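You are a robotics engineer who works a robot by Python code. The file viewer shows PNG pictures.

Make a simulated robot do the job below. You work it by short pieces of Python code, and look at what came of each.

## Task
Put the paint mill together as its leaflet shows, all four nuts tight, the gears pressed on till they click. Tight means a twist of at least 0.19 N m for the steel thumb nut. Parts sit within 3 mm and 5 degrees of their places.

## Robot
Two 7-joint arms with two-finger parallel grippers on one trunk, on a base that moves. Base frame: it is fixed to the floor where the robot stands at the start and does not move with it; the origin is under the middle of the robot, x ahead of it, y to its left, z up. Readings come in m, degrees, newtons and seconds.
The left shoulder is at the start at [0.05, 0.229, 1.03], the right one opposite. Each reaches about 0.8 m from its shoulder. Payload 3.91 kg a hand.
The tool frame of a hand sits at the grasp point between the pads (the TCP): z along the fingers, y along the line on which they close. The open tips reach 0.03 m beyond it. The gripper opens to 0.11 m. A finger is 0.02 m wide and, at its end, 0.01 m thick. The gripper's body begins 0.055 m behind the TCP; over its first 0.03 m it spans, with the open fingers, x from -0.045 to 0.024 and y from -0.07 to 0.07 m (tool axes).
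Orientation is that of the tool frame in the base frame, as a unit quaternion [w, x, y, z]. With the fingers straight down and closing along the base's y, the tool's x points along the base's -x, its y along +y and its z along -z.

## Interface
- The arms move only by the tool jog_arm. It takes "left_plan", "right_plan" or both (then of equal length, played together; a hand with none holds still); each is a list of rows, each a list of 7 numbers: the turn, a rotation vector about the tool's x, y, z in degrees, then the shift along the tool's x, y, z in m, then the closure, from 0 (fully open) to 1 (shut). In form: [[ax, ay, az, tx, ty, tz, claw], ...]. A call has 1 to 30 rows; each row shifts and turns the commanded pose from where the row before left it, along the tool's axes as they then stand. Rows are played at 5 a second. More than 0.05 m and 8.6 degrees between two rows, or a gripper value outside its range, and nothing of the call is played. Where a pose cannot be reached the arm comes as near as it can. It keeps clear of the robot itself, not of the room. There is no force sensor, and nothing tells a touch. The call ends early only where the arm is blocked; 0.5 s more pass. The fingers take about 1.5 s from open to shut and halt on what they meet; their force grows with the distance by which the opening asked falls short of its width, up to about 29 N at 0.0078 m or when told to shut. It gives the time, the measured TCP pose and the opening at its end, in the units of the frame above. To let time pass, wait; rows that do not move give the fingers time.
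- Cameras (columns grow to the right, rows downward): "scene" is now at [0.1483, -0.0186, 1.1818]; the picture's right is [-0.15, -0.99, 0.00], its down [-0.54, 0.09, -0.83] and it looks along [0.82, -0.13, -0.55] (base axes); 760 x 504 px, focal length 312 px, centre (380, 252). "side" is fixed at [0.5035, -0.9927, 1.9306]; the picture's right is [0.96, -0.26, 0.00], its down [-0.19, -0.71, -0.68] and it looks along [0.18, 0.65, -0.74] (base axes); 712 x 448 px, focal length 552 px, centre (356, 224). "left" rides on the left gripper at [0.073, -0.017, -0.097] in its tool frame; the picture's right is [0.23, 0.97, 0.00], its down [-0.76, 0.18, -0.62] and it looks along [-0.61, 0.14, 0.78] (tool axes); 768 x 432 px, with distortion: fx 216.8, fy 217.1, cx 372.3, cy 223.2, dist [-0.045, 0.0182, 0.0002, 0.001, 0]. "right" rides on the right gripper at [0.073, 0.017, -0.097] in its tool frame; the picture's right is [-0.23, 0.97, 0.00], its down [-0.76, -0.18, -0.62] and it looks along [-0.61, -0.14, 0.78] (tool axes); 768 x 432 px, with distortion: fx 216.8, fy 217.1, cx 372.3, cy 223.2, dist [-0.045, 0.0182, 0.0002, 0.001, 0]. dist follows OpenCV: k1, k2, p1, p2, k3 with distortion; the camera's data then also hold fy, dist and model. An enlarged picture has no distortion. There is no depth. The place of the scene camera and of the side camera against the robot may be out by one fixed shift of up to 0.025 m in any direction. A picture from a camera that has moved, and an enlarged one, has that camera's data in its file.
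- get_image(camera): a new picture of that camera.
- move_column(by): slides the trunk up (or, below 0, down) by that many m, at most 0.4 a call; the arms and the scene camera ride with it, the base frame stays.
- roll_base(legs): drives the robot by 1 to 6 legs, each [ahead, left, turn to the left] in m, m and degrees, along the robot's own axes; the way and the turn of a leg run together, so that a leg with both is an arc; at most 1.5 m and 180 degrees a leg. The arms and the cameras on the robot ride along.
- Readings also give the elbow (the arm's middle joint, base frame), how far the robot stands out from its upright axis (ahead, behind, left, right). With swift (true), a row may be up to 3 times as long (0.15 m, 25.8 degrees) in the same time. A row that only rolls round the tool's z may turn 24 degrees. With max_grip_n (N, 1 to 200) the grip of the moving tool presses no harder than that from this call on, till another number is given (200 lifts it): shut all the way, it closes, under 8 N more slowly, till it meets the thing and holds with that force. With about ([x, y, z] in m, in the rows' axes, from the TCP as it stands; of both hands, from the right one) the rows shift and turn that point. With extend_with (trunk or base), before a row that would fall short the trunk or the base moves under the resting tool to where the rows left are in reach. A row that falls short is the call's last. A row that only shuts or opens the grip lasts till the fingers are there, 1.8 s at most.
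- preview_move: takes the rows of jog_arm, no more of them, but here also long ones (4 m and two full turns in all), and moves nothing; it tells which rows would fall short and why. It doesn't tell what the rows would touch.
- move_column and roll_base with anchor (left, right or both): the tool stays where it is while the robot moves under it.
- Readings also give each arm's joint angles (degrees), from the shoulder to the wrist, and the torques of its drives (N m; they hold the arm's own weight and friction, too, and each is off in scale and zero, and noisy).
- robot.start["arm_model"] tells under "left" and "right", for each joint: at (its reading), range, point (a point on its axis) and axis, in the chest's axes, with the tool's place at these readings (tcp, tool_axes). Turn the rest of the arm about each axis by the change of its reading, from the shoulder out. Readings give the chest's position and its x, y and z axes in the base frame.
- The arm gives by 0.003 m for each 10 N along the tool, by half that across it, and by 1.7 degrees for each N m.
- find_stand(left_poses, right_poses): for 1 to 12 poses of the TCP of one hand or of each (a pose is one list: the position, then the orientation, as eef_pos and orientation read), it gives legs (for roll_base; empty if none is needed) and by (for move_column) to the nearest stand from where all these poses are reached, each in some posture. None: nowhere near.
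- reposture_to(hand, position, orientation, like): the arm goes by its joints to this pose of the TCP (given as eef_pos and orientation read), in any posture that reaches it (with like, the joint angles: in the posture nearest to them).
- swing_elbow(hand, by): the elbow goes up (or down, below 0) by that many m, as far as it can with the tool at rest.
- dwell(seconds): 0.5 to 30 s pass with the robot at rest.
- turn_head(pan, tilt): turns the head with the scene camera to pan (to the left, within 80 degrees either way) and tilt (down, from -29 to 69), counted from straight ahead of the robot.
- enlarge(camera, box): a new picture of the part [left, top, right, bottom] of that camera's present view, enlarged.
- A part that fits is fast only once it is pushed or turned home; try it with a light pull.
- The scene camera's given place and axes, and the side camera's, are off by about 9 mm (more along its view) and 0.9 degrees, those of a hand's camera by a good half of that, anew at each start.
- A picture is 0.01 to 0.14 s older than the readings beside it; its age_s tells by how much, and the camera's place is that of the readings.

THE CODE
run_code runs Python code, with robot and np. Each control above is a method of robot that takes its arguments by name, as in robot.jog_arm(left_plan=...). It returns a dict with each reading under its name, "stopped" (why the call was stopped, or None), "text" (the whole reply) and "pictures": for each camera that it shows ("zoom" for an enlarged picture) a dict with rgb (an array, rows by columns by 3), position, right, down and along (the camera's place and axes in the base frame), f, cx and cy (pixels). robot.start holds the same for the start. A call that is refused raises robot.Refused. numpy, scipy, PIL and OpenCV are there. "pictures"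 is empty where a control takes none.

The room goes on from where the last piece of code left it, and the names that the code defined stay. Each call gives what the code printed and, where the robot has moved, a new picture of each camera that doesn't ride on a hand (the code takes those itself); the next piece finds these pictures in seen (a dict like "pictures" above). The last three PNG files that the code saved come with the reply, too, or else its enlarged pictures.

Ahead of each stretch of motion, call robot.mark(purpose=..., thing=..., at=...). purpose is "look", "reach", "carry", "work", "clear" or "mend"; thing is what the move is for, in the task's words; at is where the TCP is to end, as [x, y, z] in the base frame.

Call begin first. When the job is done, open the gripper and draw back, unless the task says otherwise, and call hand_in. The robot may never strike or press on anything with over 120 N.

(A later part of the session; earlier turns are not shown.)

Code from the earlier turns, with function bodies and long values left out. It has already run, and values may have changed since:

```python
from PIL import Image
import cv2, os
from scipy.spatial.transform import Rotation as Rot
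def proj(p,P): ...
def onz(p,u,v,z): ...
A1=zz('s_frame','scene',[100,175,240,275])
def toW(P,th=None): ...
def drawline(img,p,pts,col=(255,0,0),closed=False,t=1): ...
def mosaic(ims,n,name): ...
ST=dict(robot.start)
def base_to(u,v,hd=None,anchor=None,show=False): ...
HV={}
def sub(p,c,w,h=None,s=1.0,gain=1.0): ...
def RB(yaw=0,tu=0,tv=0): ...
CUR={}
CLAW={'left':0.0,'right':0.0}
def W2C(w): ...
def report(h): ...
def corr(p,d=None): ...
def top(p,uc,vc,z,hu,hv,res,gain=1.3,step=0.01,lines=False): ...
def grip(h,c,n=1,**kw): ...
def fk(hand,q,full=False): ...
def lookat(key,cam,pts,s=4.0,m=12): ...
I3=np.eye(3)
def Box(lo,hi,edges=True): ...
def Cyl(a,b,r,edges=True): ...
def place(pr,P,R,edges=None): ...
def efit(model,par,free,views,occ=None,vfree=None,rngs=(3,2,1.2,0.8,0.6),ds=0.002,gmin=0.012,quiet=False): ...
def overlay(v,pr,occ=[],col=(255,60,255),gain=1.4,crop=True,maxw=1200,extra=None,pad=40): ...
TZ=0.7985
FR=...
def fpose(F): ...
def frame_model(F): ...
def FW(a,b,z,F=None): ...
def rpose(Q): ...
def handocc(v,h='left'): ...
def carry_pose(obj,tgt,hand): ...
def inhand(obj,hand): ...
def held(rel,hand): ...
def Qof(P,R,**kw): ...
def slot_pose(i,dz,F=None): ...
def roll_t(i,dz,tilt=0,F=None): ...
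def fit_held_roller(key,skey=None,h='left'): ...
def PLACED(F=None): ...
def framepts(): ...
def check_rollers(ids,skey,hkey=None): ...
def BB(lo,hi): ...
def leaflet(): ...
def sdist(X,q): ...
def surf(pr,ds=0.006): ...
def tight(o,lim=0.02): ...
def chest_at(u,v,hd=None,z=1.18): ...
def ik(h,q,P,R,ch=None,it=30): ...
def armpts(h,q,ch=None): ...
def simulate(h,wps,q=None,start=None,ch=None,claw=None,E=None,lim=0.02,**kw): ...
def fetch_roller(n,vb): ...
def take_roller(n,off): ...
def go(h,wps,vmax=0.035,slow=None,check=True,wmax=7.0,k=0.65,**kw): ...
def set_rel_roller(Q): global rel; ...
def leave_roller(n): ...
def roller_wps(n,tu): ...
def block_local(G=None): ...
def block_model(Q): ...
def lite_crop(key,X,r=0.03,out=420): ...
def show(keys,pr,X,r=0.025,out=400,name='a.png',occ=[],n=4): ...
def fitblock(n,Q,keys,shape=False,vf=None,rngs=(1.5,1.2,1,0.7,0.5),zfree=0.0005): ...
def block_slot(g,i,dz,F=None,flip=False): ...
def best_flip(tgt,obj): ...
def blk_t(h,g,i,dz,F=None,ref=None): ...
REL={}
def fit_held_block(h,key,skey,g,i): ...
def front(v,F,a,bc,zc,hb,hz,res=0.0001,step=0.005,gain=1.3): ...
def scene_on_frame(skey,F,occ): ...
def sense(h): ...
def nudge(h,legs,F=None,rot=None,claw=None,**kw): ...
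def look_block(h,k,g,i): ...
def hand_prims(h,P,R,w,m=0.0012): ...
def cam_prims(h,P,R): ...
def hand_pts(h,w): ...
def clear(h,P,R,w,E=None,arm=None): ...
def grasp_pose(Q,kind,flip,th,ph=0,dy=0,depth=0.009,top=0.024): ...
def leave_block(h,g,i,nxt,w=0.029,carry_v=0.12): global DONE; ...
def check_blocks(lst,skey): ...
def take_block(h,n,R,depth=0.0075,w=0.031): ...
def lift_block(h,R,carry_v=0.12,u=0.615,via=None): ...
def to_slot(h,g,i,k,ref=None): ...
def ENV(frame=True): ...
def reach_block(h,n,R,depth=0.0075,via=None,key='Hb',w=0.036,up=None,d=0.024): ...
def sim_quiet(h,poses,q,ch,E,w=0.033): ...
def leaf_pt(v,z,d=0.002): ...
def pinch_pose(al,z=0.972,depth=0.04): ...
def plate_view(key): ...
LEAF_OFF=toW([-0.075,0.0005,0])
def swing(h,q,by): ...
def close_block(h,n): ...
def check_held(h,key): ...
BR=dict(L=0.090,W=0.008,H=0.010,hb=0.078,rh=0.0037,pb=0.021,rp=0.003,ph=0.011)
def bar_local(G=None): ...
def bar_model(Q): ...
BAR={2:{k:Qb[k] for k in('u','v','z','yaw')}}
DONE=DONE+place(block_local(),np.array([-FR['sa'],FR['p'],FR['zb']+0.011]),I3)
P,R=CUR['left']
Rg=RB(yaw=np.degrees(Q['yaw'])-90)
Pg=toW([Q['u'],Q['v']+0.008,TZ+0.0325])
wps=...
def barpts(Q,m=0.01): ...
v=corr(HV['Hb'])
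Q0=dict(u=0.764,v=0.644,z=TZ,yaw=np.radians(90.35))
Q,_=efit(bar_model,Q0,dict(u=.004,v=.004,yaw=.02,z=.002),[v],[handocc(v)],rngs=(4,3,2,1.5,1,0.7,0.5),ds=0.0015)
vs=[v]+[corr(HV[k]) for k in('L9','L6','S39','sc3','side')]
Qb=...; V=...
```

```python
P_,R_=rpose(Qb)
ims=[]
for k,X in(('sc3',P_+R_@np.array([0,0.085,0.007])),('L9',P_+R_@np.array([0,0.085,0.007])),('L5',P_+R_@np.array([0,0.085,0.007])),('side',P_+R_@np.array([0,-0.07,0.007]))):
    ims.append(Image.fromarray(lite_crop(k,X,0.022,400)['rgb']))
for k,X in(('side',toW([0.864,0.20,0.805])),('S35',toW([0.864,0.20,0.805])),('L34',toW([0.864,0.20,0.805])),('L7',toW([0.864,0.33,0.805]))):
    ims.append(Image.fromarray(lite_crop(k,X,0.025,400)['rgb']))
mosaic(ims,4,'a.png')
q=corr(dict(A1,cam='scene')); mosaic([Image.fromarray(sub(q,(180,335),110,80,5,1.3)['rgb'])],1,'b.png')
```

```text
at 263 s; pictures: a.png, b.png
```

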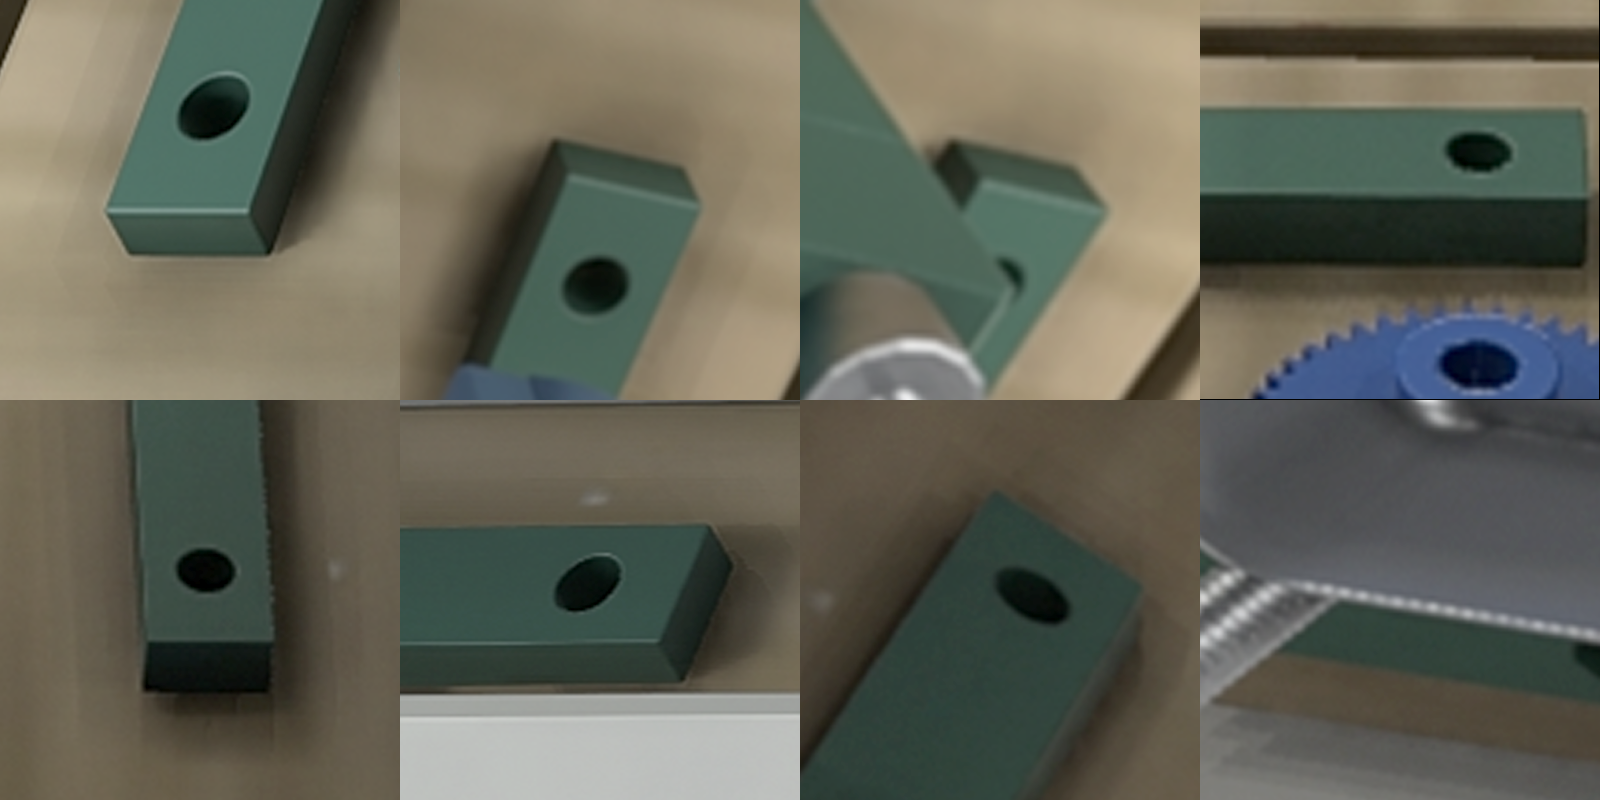

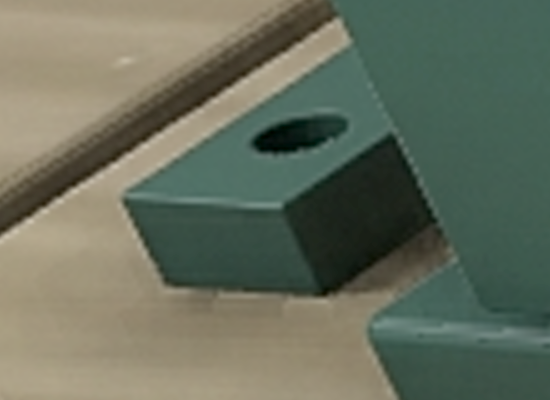

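```python
BR.update(H=0.010,rh=0.0035,ph=0.0105,W=0.0079,L=0.0899)
BAR[2]=dict(u=Qb['u'],v=Qb['v'],z=Qb['z']+Qb['H']-0.010,yaw=Qb['yaw']); Q=BAR[2]
Rg=RB(yaw=np.degrees(Q['yaw'])-90); Pg=toW([Q['u'],Q['v']+0.009,Q['z']+0.0318])
wps=[(Pg+[0,0,0.012],Rg,W2C(0.044),0.012),(Pg,Rg,None,0.006)]; simulate('left',wps); go('left',wps)
def close_bar(Q):
    grip('left',1.0,max_grip_n=22); r=inhand(rpose(Q),CUR['left']); a=r[1][:,0]*np.sign(r[1][1,0]); D=Rot.align_vectors([[0,1,0]],[a])[0].as_matrix(); c=r[0].copy(); c[1]=0
    REL['left']=(c,D@r[1]); print('rel',c)
close_bar(Q)
def bar_seat(g,dz,F=None): F=F or FR; P,R=fpose(F); return P+R@np.array([g*F['sa'],0,F['zc']+dz]),R
def bar_t(g,dz,F=None,ref=None):
    o=held(REL['left'],CUR['left']); return carry_pose(o,best_flip(bar_seat(g,dz,F),(None,ref) if ref is not None else o),CUR['left'])
o=held(REL['left'],CUR['left']); ref=Rot.from_euler('z',90,degrees=True).as_matrix()@o[1]
a=bar_t(-1,0.0295,ref=ref); robot.mark(purpose='carry',thing='bar',at=bar_t(-1,0.003,ref=ref)[0].tolist())
P,R=CUR['left']
wps=[(P+toW([0,0.002,0.07]),R,None,0.025),(P+toW([-0.01,-0.005,0.15]),RB(yaw=5),None),(toW([0.69,0.56,0.99]),RB(yaw=60),None),(a[0]+[0,0,0.022],a[1],None),(*a,None,0.009)]
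simulate('left',wps); go('left',wps)
def look_bar(k,g,sg=None):
    h='left'; lookat('H'+k,h,framepts()+[bar_seat(g,0.04)[0]+toW([0,s,0]) for s in(-.1,.1)],3.2); lookat('S'+k,'scene',framepts(),6,m=4)
    v=corr(HV['H'+k]); hp=CUR[h]; o=held(REL[h],hp); bo=place([Box([-.0095,-.092,-.004],[.0095,.092,.022])],*o,False); w=ST['left_gripper_width']
    F,_=efit(frame_model,FR,dict(u=.003,v=.003,z=.002,yaw=.003),[v],[handocc(v)+bo+PLACED()],rngs=(2.5,1.5,1,0.7,0.5))
    o2=hand_prims(h,*hp,w)+cam_prims(h,*hp); s=scene_on_frame('S'+k,F,o2+bo)
    Q,_=efit(bar_model,Qof(*o),dict(u=.001,v=.002,z=.001,yaw=.01,rx=.015,ry=.005),[v,s],[handocc(v),o2],{1:(0.0003,0.0004)},rngs=(2,1.5,1,0.7,0.5),ds=0.0015,quiet=True)
    P,R=bar_seat(g,0,F); Pq,Rq=rpose(Q); Rq=best_flip((Pq,Rq),(P,R))[1]
    for sgn in(1,-1): print('hole',('left','right')[sgn<0],'from stud mm',((R.T@(Pq+Rq@np.array([0,sgn*0.078,0])-P)-[0,sgn*0.078,0])*1000).round(2))
    print('   rot deg',np.degrees(Rot.from_matrix(R.T@Rq).as_rotvec()).round(2),'in-hand change mm',((inhand(rpose(Q),hp)[0]-REL[h][0])*1000).round(2))
    M=frame_model(F)+bar_model(Q); mosaic([overlay(v,M,handocc(v)+PLACED(F),maxw=900),overlay(s,M,o2+PLACED(F),maxw=900)],2,'a.png'); return F,Q
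F,Q=look_bar('43',-1)
```

```text
sim rows 5 q [  76.   36. -118.   84. -100.   54. -126.] elb [0.607 0.834 1.204] ikerr 0.0 limit margin 29 {'body-frame': 5, 'fing-table': 5, 'fing-frame': 17}
left B [0.7634 0.6523 0.8334] yaw 0.21 tu -0.13 tv 0.02 w 0.0447 q [75.9, 36.0, -117.5, 84.1, -99.9, 53.8, -125.5] elb [0.604 0.834 1.201] t 264.0
   tq [12.1, -0.42, 4.16, 0.65, -0.1, -0.02, 0.05]
   rows 5 err mm [-0.01  0.34 -0.13] deg [ 0.11 -0.06 -0.11]
left B [0.7635 0.6523 0.8335] yaw 0.20 tu -0.08 tv 0.03 w 0.0159 q [75.9, 36.0, -117.5, 84.1, -99.9, 53.8, -125.5] elb [0.604 0.834 1.201] t 265.5
   tq [12.12, -0.21, 4.27, 0.76, 0.11, 0.06, 0.02]
rel [0.0001 0.     0.0317]
sim rows 21 q [  86.   26. -111.  114. -103.   71.    0.] elb [0.641 0.787 1.249] ikerr 0.0 limit margin 28 {'body-frame': 10, 'fing-table': 16}
left B [0.6575 0.5036 0.955 ] yaw 89.44 tu -0.03 tv -0.26 w 0.0159 q [85.2, 26.1, -110.7, 113.4, -103.3, 71.1, -0.3] elb [0.641 0.787 1.247] t 270.2
   tq [11.45, -1.1, 5.31, 1.28, -0.04, -0.04, -0.01]
   rows 21 err mm [ 0.85 -0.69 -1.78] deg [0.07 0.25 0.1 ]
u 708.01±0.09  v 503.78±0.06  z 798.84±0.22  yaw -13.47±0.86 | n [471] med mm 0.141
hole left from stud mm [ 1.16 -0.7  26.61]
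hole right from stud mm [ 1.79 -0.7  26.18]
   rot deg [0.16 0.19 0.23] in-hand change mm [-0.25 -0.17  1.69]
at 270 s; pictures: scene, side, a.png
```

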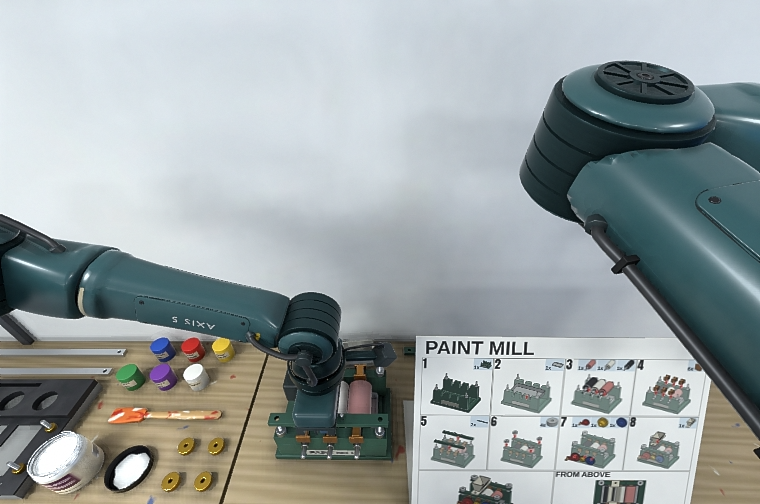

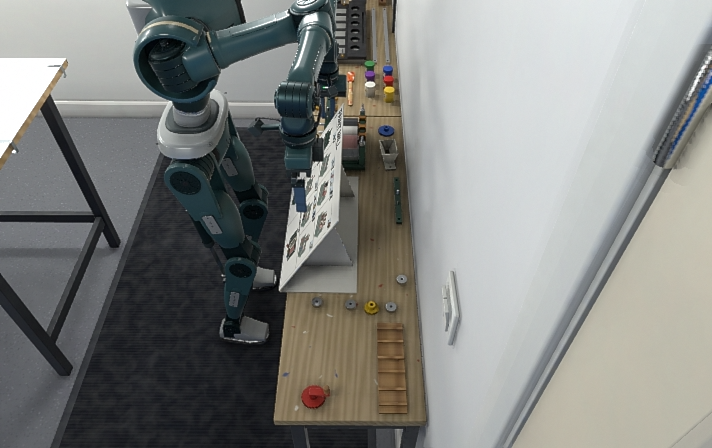

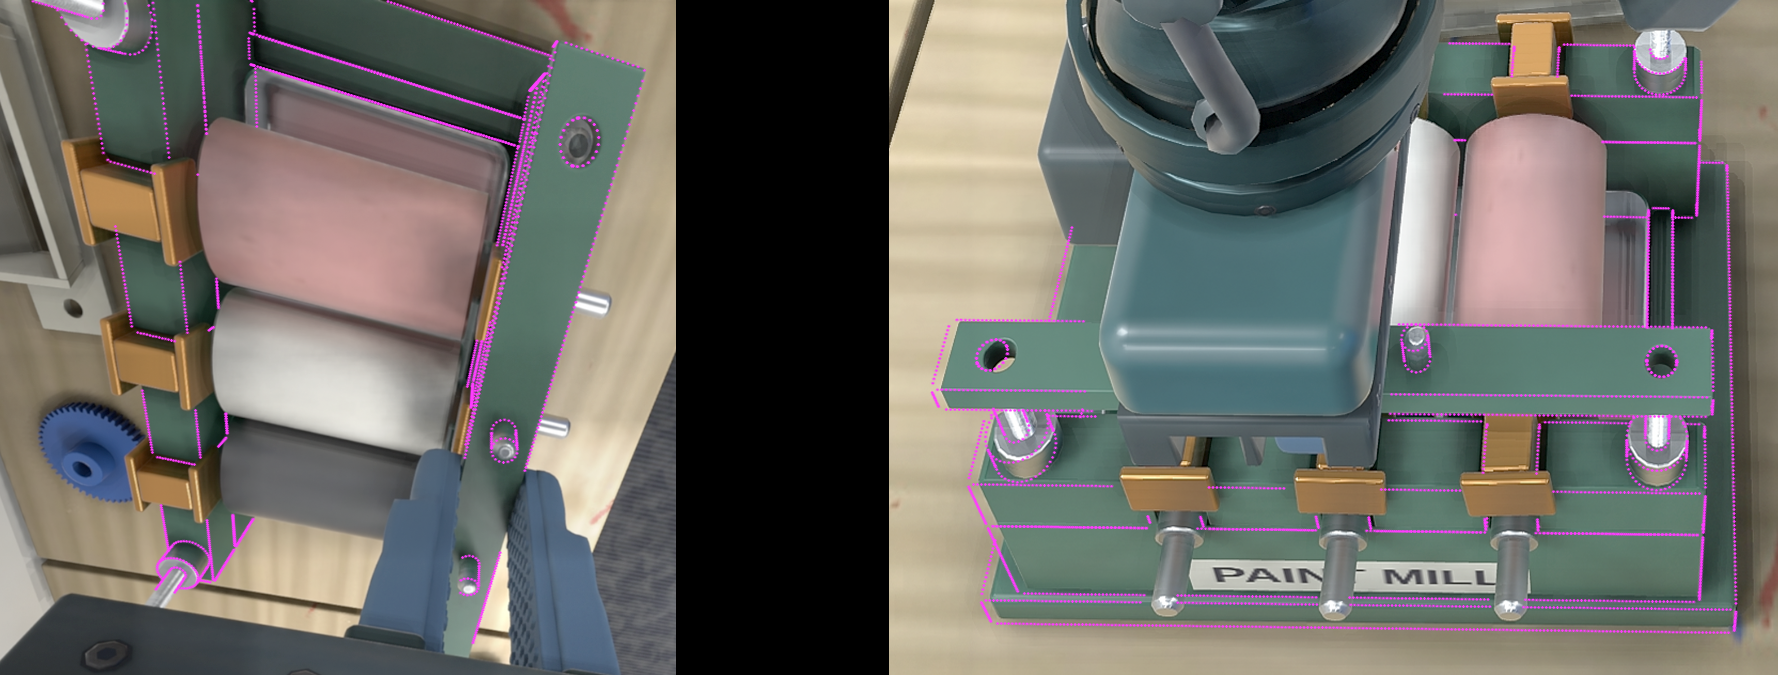

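```python
def bar_ends(k,g,F,Q):
    hp=CUR['left']; w=ST['left_gripper_width']; Xr=FW(g*F['sa'],-0.078,0.125,F); Xl=FW(g*F['sa'],0.078,0.125,F)
    lookat('Hz','left',[Xr+toW([a,b,0]) for a in(-.02,.02) for b in(-.02,.02)],6,m=2); v=corr(HV['Hz'])
    o2=hand_prims('left',*hp,w)+cam_prims('left',*hp); bo=place([Box([-.009,-.092,-.001],[.009,.092,.012])],*rpose(Q),False)
    s=efit(frame_model,F,{},[corr(HV['S'+k])],[o2+bo+PLACED(F)],{0:(0.002,0.005)},rngs=(3,2.5,2,1.5,1,0.7,0.5),ds=0.0012,quiet=True)[1][0]
    Qs,_=efit(bar_model,Q,dict(u=.002,v=.002,yaw=.01),[s],[o2],rngs=(2,1.5,1,0.7,0.5),ds=0.001,quiet=True); P,R=bar_seat(g,0,F); Pq,Rq=rpose(Qs); Rq=best_flip((Pq,Rq),(P,R))[1]
    for sgn in(1,-1): print('scene alone: hole',('left','right')[sgn<0],((R.T@(Pq+Rq@np.array([0,sgn*0.078,0])-P)-[0,sgn*0.078,0])*1000).round(2))
    tips=[Cyl(FW(g*F['sa'],b,0.1185,F),FW(g*F['sa'],b,0.1186,F),0.002) for b in(-.078,.078)]
    show([v],[q for q in bar_model(Q) if q['t']=='c']+tips,Xr+[0,0,0.004],r=0.012,out=450,name='t1.png')
    show([s],frame_model(F)+bar_model(Qs),Xl-[0,0,0.01],r=0.025,out=450,name='t2.png'); show([s],frame_model(F)+bar_model(Qs),Xr-[0,0,0.01],r=0.025,out=450,name='t3.png')
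    ims=[Image.open(f).copy() for f in('t1.png','t2.png','t3.png')]; [os.remove(f) for f in('t1.png','t2.png','t3.png')]; mosaic(ims,3,'a.png')
bar_ends('43',-1,F,Q)
```

```text
scene alone: hole left [ 0.18 -0.65 26.61]
scene alone: hole right [ 0.83 -0.65 26.18]
at 270 s; pictures: a.png
```

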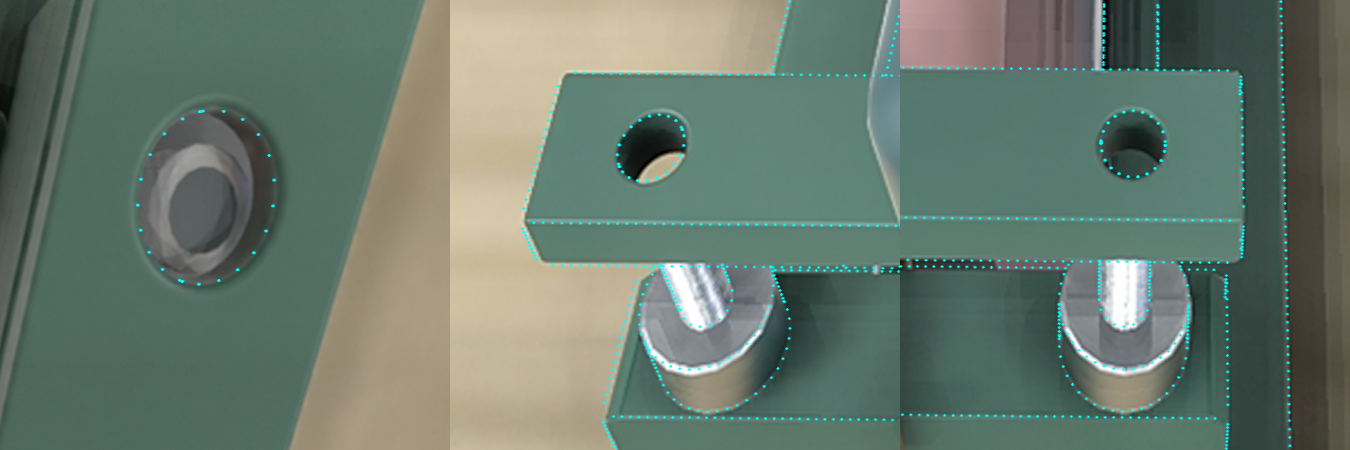

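```python
def crop_of(v,X,r,out):
    c=proj(v,X)[0]; s=v['f']/((X-v['position'])@v['along']); return sub(v,c,2*r*s,2*r*s,out/(2*r*s),1.3)
v=corr(HV['Hz']); q=crop_of(v,FW(-FR['sa'],-0.078,0.125,F)+[0,0,0.004],0.012,450); P,R=fpose(F)
tip=R.T@(onz(q,202,209,F['z']+0.1185)-P); hole=R.T@(onz(q,207,197,F['z']+0.0964+0.0262+0.010)-P); print('tip',tip*1000,'hole',hole*1000,'cam',R.T@(v['position']-P)*1000)
```

```text
tip [-51.8846 -78.5367 118.5   ] hole [-50.2321 -78.8061 132.6   ] cam [-34.327  -76.0199 260.5101]
at 270 s; pictures: none, as the robot has not moved
```

```python
REL['left']=inhand(rpose(Q),CUR['left'])
nudge('left',[((-0.0014,0.0005,-0.0005),2),((0,0,-0.009),4)],rot=(0,0,-0.23))
F,Q=look_bar('44',-1); bar_ends('44',-1,F,Q)
```

```text
left B [0.6561 0.5046 0.9459] yaw 89.38 tu 0.01 tv -0.26 w 0.0159 q [84.1, 26.0, -111.4, 113.1, -104.7, 70.3, 0.0] elb [0.642 0.785 1.241] t 271.6
   tq [11.28, -0.97, 5.11, 1.66, 0.11, 0.03, 0.12]
   asked [-1.4  0.5 -9.5] joints say [-2.29  0.44 -9.49]
u 708.81±0.08  v 503.94±0.06  z 799.49±0.19  yaw -13.59±0.84 | n [474] med mm 0.131
hole left from stud mm [-1.02  0.09 15.82]
hole right from stud mm [-0.5   0.09 15.62]
   rot deg [0.07 0.02 0.19] in-hand change mm [0.   0.07 0.91]
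scene alone: hole left [-1.45  0.2  15.82]
scene alone: hole right [-1.14  0.2  15.62]
at 272 s; pictures: scene, side, a.png
```

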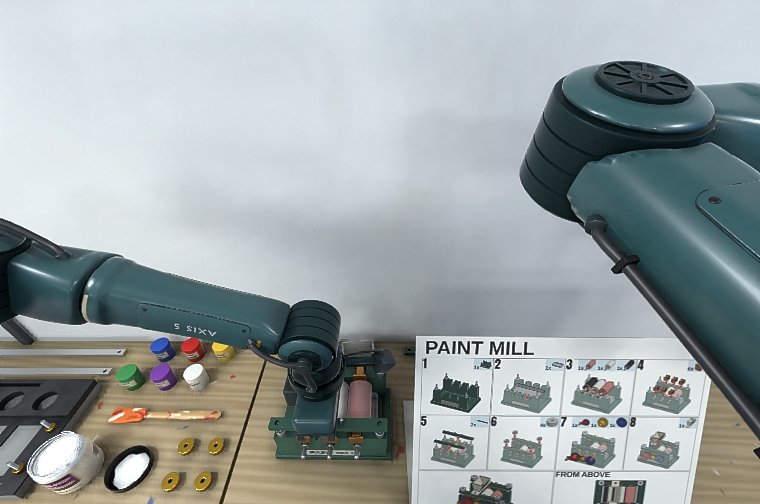

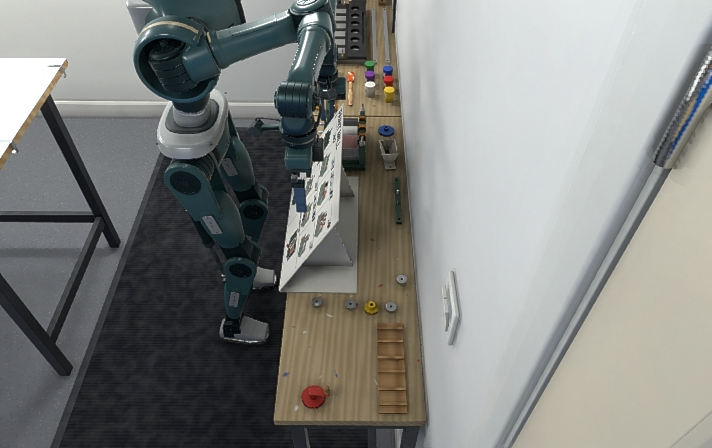

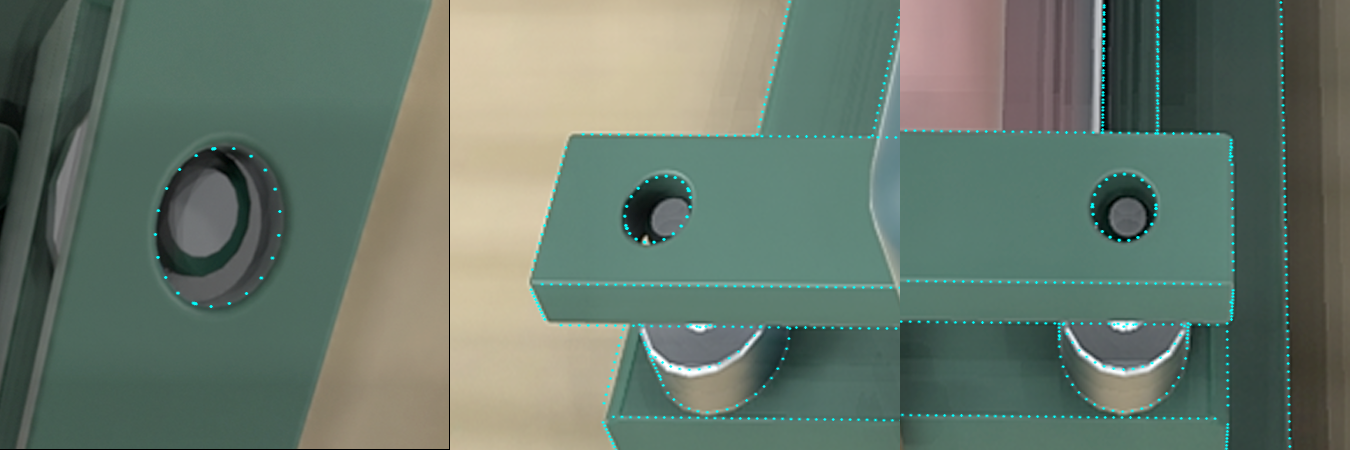

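```python
REL['left']=inhand(rpose(Q),CUR['left'])
nudge('left',[((0.0006,0,-0.003),1),((0,0,-0.0118),4)])
F,Q=look_bar('45',-1); bar_ends('45',-1,F,Q)
```

```text
left B [0.6566 0.5053 0.9323] yaw 89.43 tu -0.01 tv -0.24 w 0.0159 q [82.6, 25.6, -112.2, 111.7, -106.2, 69.3, -0.2] elb [0.64  0.785 1.232] t 273.0
   tq [11.06, -1.03, 5.03, 1.53, -0.05, 0.1, -0.02]
   asked [  0.6   0.  -14.8] joints say [  0.97   0.4  -13.29]
u 708.89±0.11  v 504.29±0.06  z 799.43±0.23  yaw -13.31±1.01 | n [377] med mm 0.124
hole left from stud mm [-0.59  0.46  2.17]
hole right from stud mm [0.04 0.46 2.18]
   rot deg [-0.   -0.11  0.23] in-hand change mm [ 0.05 -0.03 -0.07]
scene alone: hole left [-0.83  0.61  2.17]
scene alone: hole right [-0.36  0.61  2.18]
at 273 s; pictures: scene, side, a.png
```

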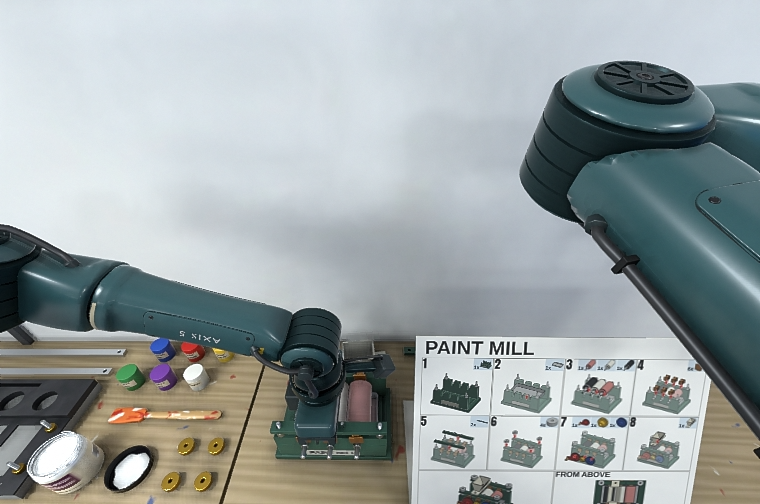

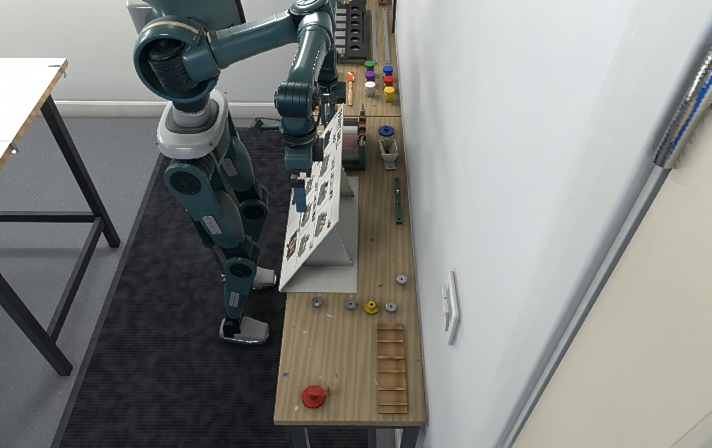

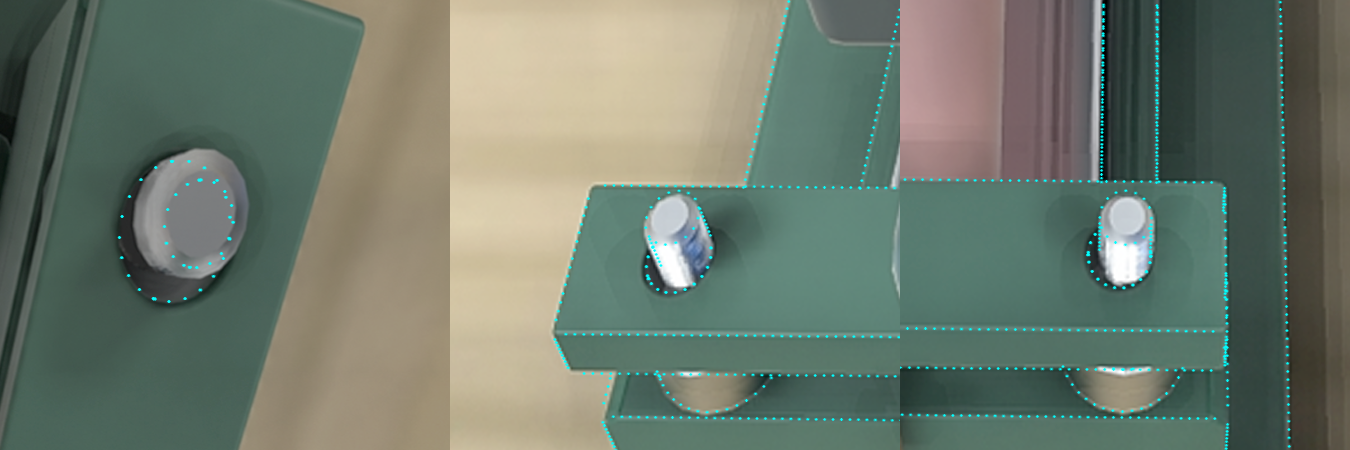

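```python
robot.mark(purpose='clear',thing='bar',at=(CUR['left'][0]+[0,0,0.1]).tolist())
grip('left',W2C(0.024))
P,R=CUR['left']
wps=[(P+[0,0,0.03],R,None,0.015),(P+toW([0.03,0.015,0.11]),R,W2C(0.05)),(toW([0.72,0.535,1.135]),RB(yaw=90),W2C(0.078))]
simulate('left',wps); go('left',wps)
def check_bar(g,k):
    lookat('S'+k,'scene',framepts(),6,m=4); hp=CUR['left']; o2=hand_prims('left',*hp,ST['left_gripper_width'])+cam_prims('left',*hp)
    bo=place([Box([-.009,-.092,-.001],[.009,.092,.022])],*bar_seat(g,0),False)
    s=efit(frame_model,FR,{},[corr(HV['S'+k])],[o2+bo+PLACED()],{0:(0.002,0.005)},rngs=(3,2.5,2,1.5,1,0.7,0.5),ds=0.0012,quiet=True)[1][0]
    lookat('H'+k,'left',framepts(),5,m=3); v=efit(frame_model,FR,{},[corr(HV['H'+k])],[handocc(corr(HV['H'+k]))+bo+PLACED()],{0:(0.002,0.003)},rngs=(3,2,1.5,1,0.7,0.5),ds=0.0012,quiet=True)[1][0]
    Q,_=efit(bar_model,Qof(*bar_seat(g,0.001)),dict(u=.0005,v=.001,z=.002,yaw=.005,rx=.01),[s,v],[o2,handocc(v)],rngs=(2,1.5,1,0.7,0.5),ds=0.001,quiet=True)
    P,R=bar_seat(g,0); print('bar from collars mm',(R.T@(rpose(Q)[0]-P)*1000).round(2),'rx',round(np.degrees(Q['rx']),2))
    mosaic([overlay(a,bar_model(Q),o,maxw=800,pad=100) for a,o in((s,o2),(v,handocc(v)))],2,'a.png'); return Q
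Qs=check_bar(-1,'46')
vs=[corr(HV[k]) for k in('S35','side','L34')]
Q,V=efit(bar_model,dict(u=0.8635,v=0.2795,z=0.8017,yaw=0.004),dict(u=.002,v=.003,yaw=.02,z=.0003),vs,[leaflet(),[],[]],{i:(0.0005,0.001) for i in(1,2)},rngs=(4,3,2,1.5,1,0.7),ds=0.0015); BAR[1]=Q
Pg=toW([0.836,Q['v'],0.8335]); Rg=RB(yaw=90+np.degrees(Q['yaw']))
for ub,vb in((0.36,0.19),(0.38,0.19),(0.38,0.24)):
    ch=chest_at(ub,vb,z=1.28); t,Rt=fk('left',ST['left_joint angles']); simulate('left',[(Pg+toW([-0.012,0,0.22]),Rg,None),(Pg+[0,0,0.08],Rg,None),(Pg,Rg,None)],start=(ch[0]+ch[1]@t,ch[1]@Rt),ch=ch,lim=0.04)
```

```text
left B [0.6564 0.5051 0.9322] yaw 89.38 tu -0.01 tv -0.24 w 0.024 q [82.6, 25.5, -112.2, 111.7, -106.2, 69.3, -0.2] elb [0.64  0.785 1.232] t 273.5
   tq [11.43, -0.59, 4.43, 1.68, 0.09, 0.07, 0.02]
sim rows 9 q [103.  33. -97. 108. -79.  87. -16.] elb [0.621 0.818 1.338] ikerr 0.0 limit margin 28 {'fing-frame': 11}
left B [0.7213 0.5335 1.1322] yaw 89.78 tu 0.04 tv -0.06 w 0.0788 q [101.6, 32.6, -96.2, 108.0, -80.6, 87.1, -15.6] elb [0.624 0.817 1.337] t 275.9
   tq [11.42, -1.31, 5.25, -0.45, -0.09, 0.0, 0.05]
   rows 9 err mm [ 1.3  -1.54 -2.8 ] deg [-0.03  0.07 -0.22]
bar from collars mm [-0.42  0.65 -0.76] rx 0.08
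u 862.34±0.16  v 276.76±0.21  yaw 2.14±0.63  z 801.31±0.27 | n [421, 563, 351] med mm 0.133
  view 1 [0.   0.02 0.  ] [-1.25 -0.07 -0.24]
  view 2 [-0.02 -0.    0.02] [ 1.29 -1.32  1.99]
sim rows 10 q [  71.   17. -110.   72. -101.   60.  -29.] elb [0.693 0.493 1.175] ikerr 0.0 limit margin 29 {'fing-table': 5, 'body-wall': 9, 'fing-wall': 9, 'wrist-wall': 21, 'fore-leaflet': 24, 'cam-wall': 29, 'fore-wall': 34, 'fing-leaflet': 37}
sim rows 10 q [  71.   19. -111.   77. -103.   60.  -25.] elb [0.711 0.503 1.177] ikerr 0.0 limit margin 29 {'fing-table': 5, 'body-wall': 9, 'fing-wall': 9, 'wrist-wall': 21, 'cam-wall': 29, 'fore-leaflet': 33, 'fore-wall': 34, 'fing-leaflet': 37}
sim rows 11 q [  71.   11. -112.   72. -102.   61.  -22.] elb [0.719 0.51  1.173] ikerr 0.0 limit margin 29 {'fing-table': 5, 'body-wall': 9, 'fing-wall': 9, 'wrist-wall': 21, 'cam-wall': 29, 'fore-wall': 34, 'fore-leaflet': 36, 'fing-leaflet': 37}
at 276 s; pictures: scene, side, a.png
```

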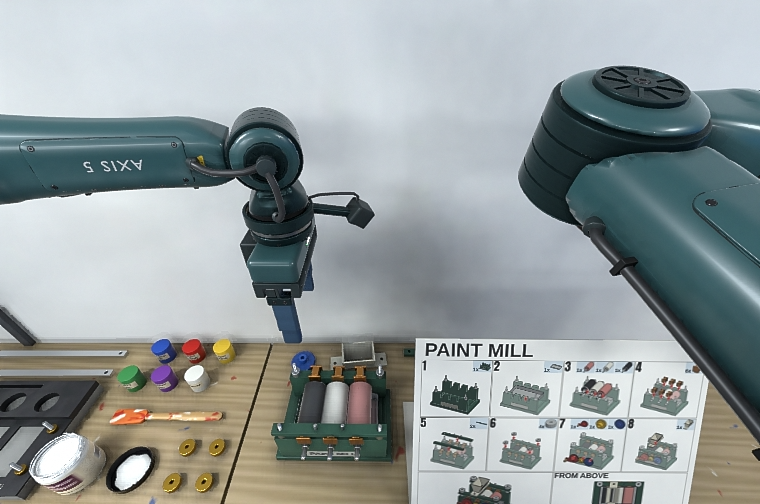

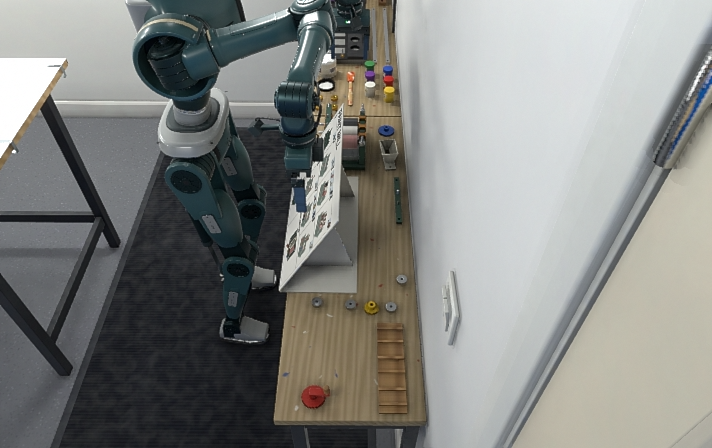

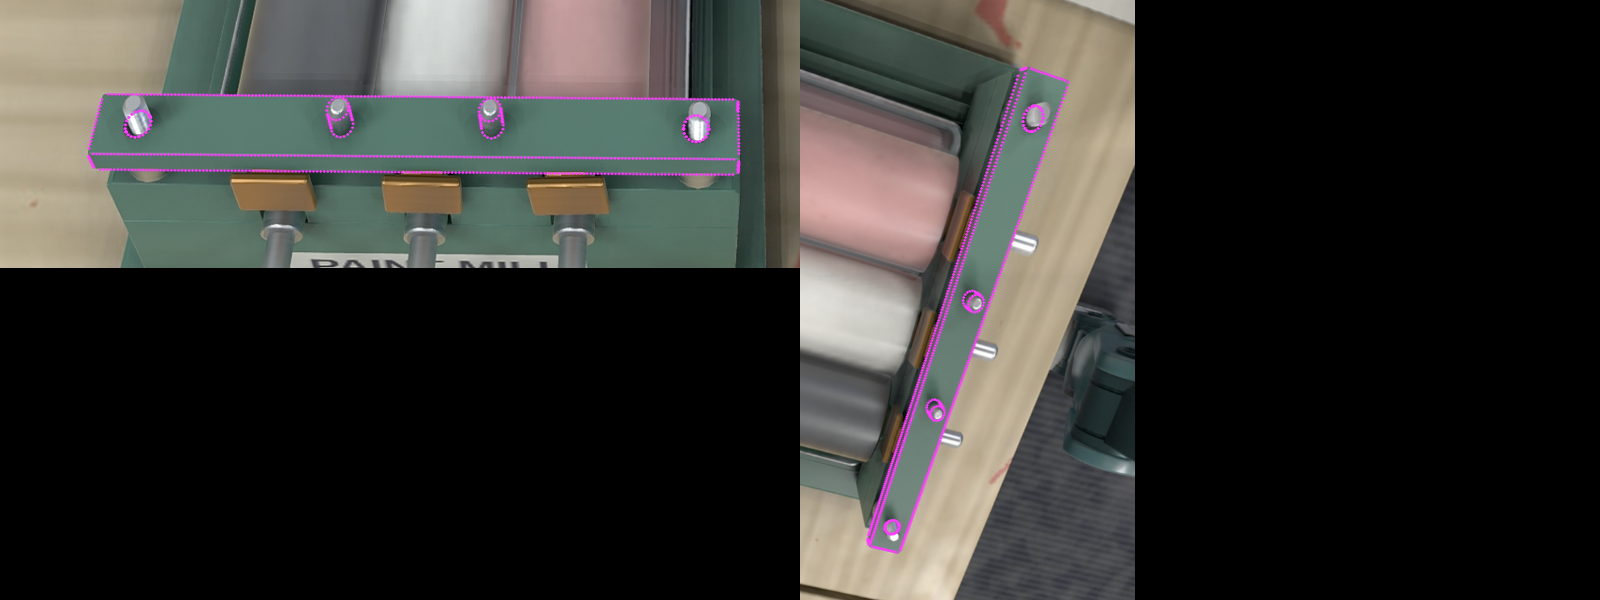

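```python
DONE=DONE+place(bar_local(),np.array([-FR['sa'],0,FR['zc']-0.0005]),I3)
Q=BAR[1]; Q['z']=0.7998; Pg=toW([0.8355,0.279,0.8325]); Rg=RB(yaw=90.1)
robot.mark(purpose='reach',thing='bar',at=Pg.tolist())
base_to(0.375,0.22); sense('left')
wps=[(Pg+toW([-0.02,0,0.21]),Rg,W2C(0.079)),(Pg+toW([-0.005,0,0.09]),Rg,None),(Pg+toW([-0.002,0,0.03]),Rg,None,0.02)]
simulate('left',wps,lim=0.03); go('left',wps)
lookat('Hb','left',barpts(Q,0.035),3.0); v=corr(HV['Hb'])
Q,_=efit(bar_model,Q,dict(u=.003,v=.004,yaw=.02,z=.001),[v],[handocc(v)],rngs=(4,3,2,1.5,1,0.7,0.5),ds=0.0015); BAR[1]=Q
def ex(img,q):
    for u,c in((0.894,(255,255,0)),(0.904,(255,0,0))): drawline(img,q,[toW([u,b,TZ]) for b in np.linspace(0.15,0.36,10)],c)
overlay(v,bar_model(Q),handocc(v),maxw=1000,extra=ex,pad=250).save('b.png')
```

```text
base [0.3746 0.2228] -15.6 t 278.7
sim rows 11 q [  74.   16. -111.   78. -101.   63.  -22.] elb [0.715 0.517 1.192] ikerr 0.0 limit margin 29 {'fing-wall': 11, 'body-wall': 11, 'wrist-wall': 24}
left B [0.8335 0.2793 0.8595] yaw 89.92 tu 0.06 tv -0.12 w 0.0788 q [73.1, 15.3, -110.4, 77.1, -101.7, 62.8, -22.7] elb [0.713 0.515 1.192] t 281.2
   tq [13.56, -0.85, 4.78, 1.32, -0.12, -0.03, 0.06]
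   rows 11 err mm [ 0.03  0.26 -3.03] deg [-0.02  0.14 -0.18]
u 862.59±0.05  v 278.67±0.13  yaw 1.82±0.87  z 799.43±0.30 | n [489] med mm 0.086
at 281 s; pictures: scene, side, b.png
```

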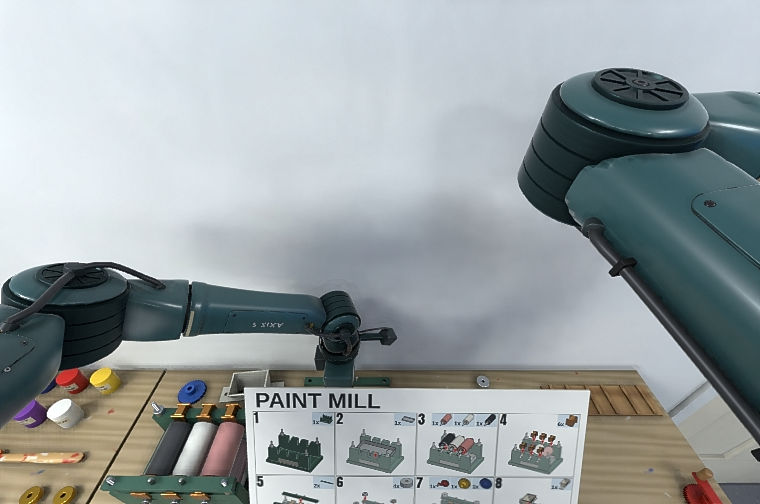

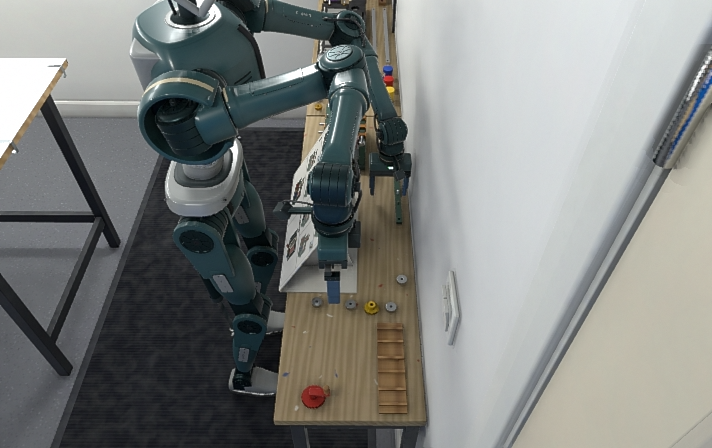

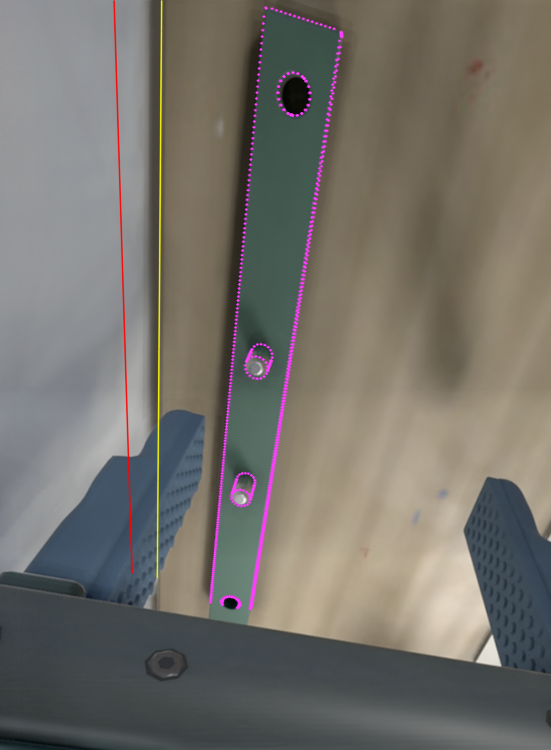

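```python
import inspect
report('left')
Pg=toW([0.8355,0.2787,0.8322]); Rg=RB(90.1)
q=simulate('left',[(Pg,Rg,None)],slow=0.008)
p=robot.get_image(camera='left')['pictures']['left']; Image.fromarray(p['rgb']).resize((1536,864),Image.LANCZOS).save('a.png')
print(CLAW,ST['left_gripper_width'])
```

```text
left B [0.8335 0.2793 0.8595] yaw 89.92 tu 0.06 tv -0.12 w 0.0788 q [73.1, 15.3, -110.4, 77.1, -101.7, 62.8, -22.7] elb [0.713 0.515 1.192] t 281.2
   tq [13.56, -0.85, 4.78, 1.32, -0.12, -0.03, 0.06]
sim rows 5 q [  70.   13. -111.   72. -103.   60.  -24.] elb [0.711 0.506 1.174] ikerr 0.0 limit margin 36 {'fing-table': 4, 'fing-wall': 9, 'body-wall': 9}
{'left': 0.28181818181818186, 'right': 0.0} 0.0788
at 281 s; pictures: a.png
```

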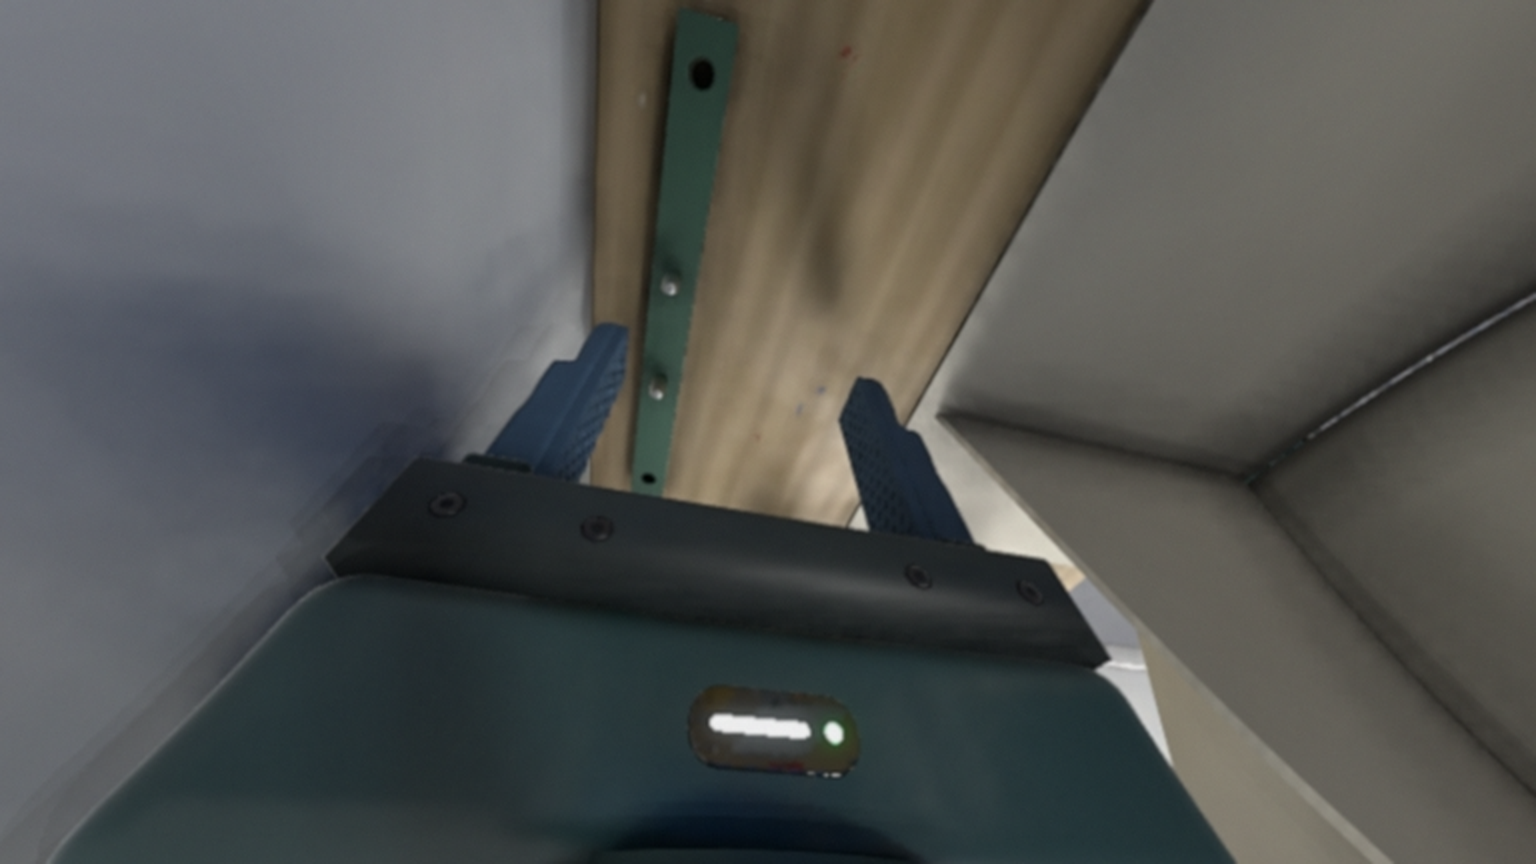

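```python
robot.mark(purpose='reach',thing='second bar',at=[float(x) for x in Pg])
go('left',[(Pg,Rg,None)],slow=0.009)
p=robot.get_image(camera='left')['pictures']['left']; Image.fromarray(p['rgb']).resize((1536,864),Image.LANCZOS).save('a.png')
```

```text
left B [0.8363 0.2784 0.8313] yaw 90.03 tu 0.03 tv -0.09 w 0.0788 q [69.9, 13.3, -111.0, 71.8, -102.5, 60.4, -24.8] elb [0.711 0.506 1.173] t 282.5
   tq [12.38, -1.67, 4.18, 1.76, -0.03, -0.03, 0.02]
   rows 5 err mm [ 0.78 -0.34 -0.93] deg [-0.01  0.09 -0.07]
at 283 s; pictures: scene, side, a.png
```

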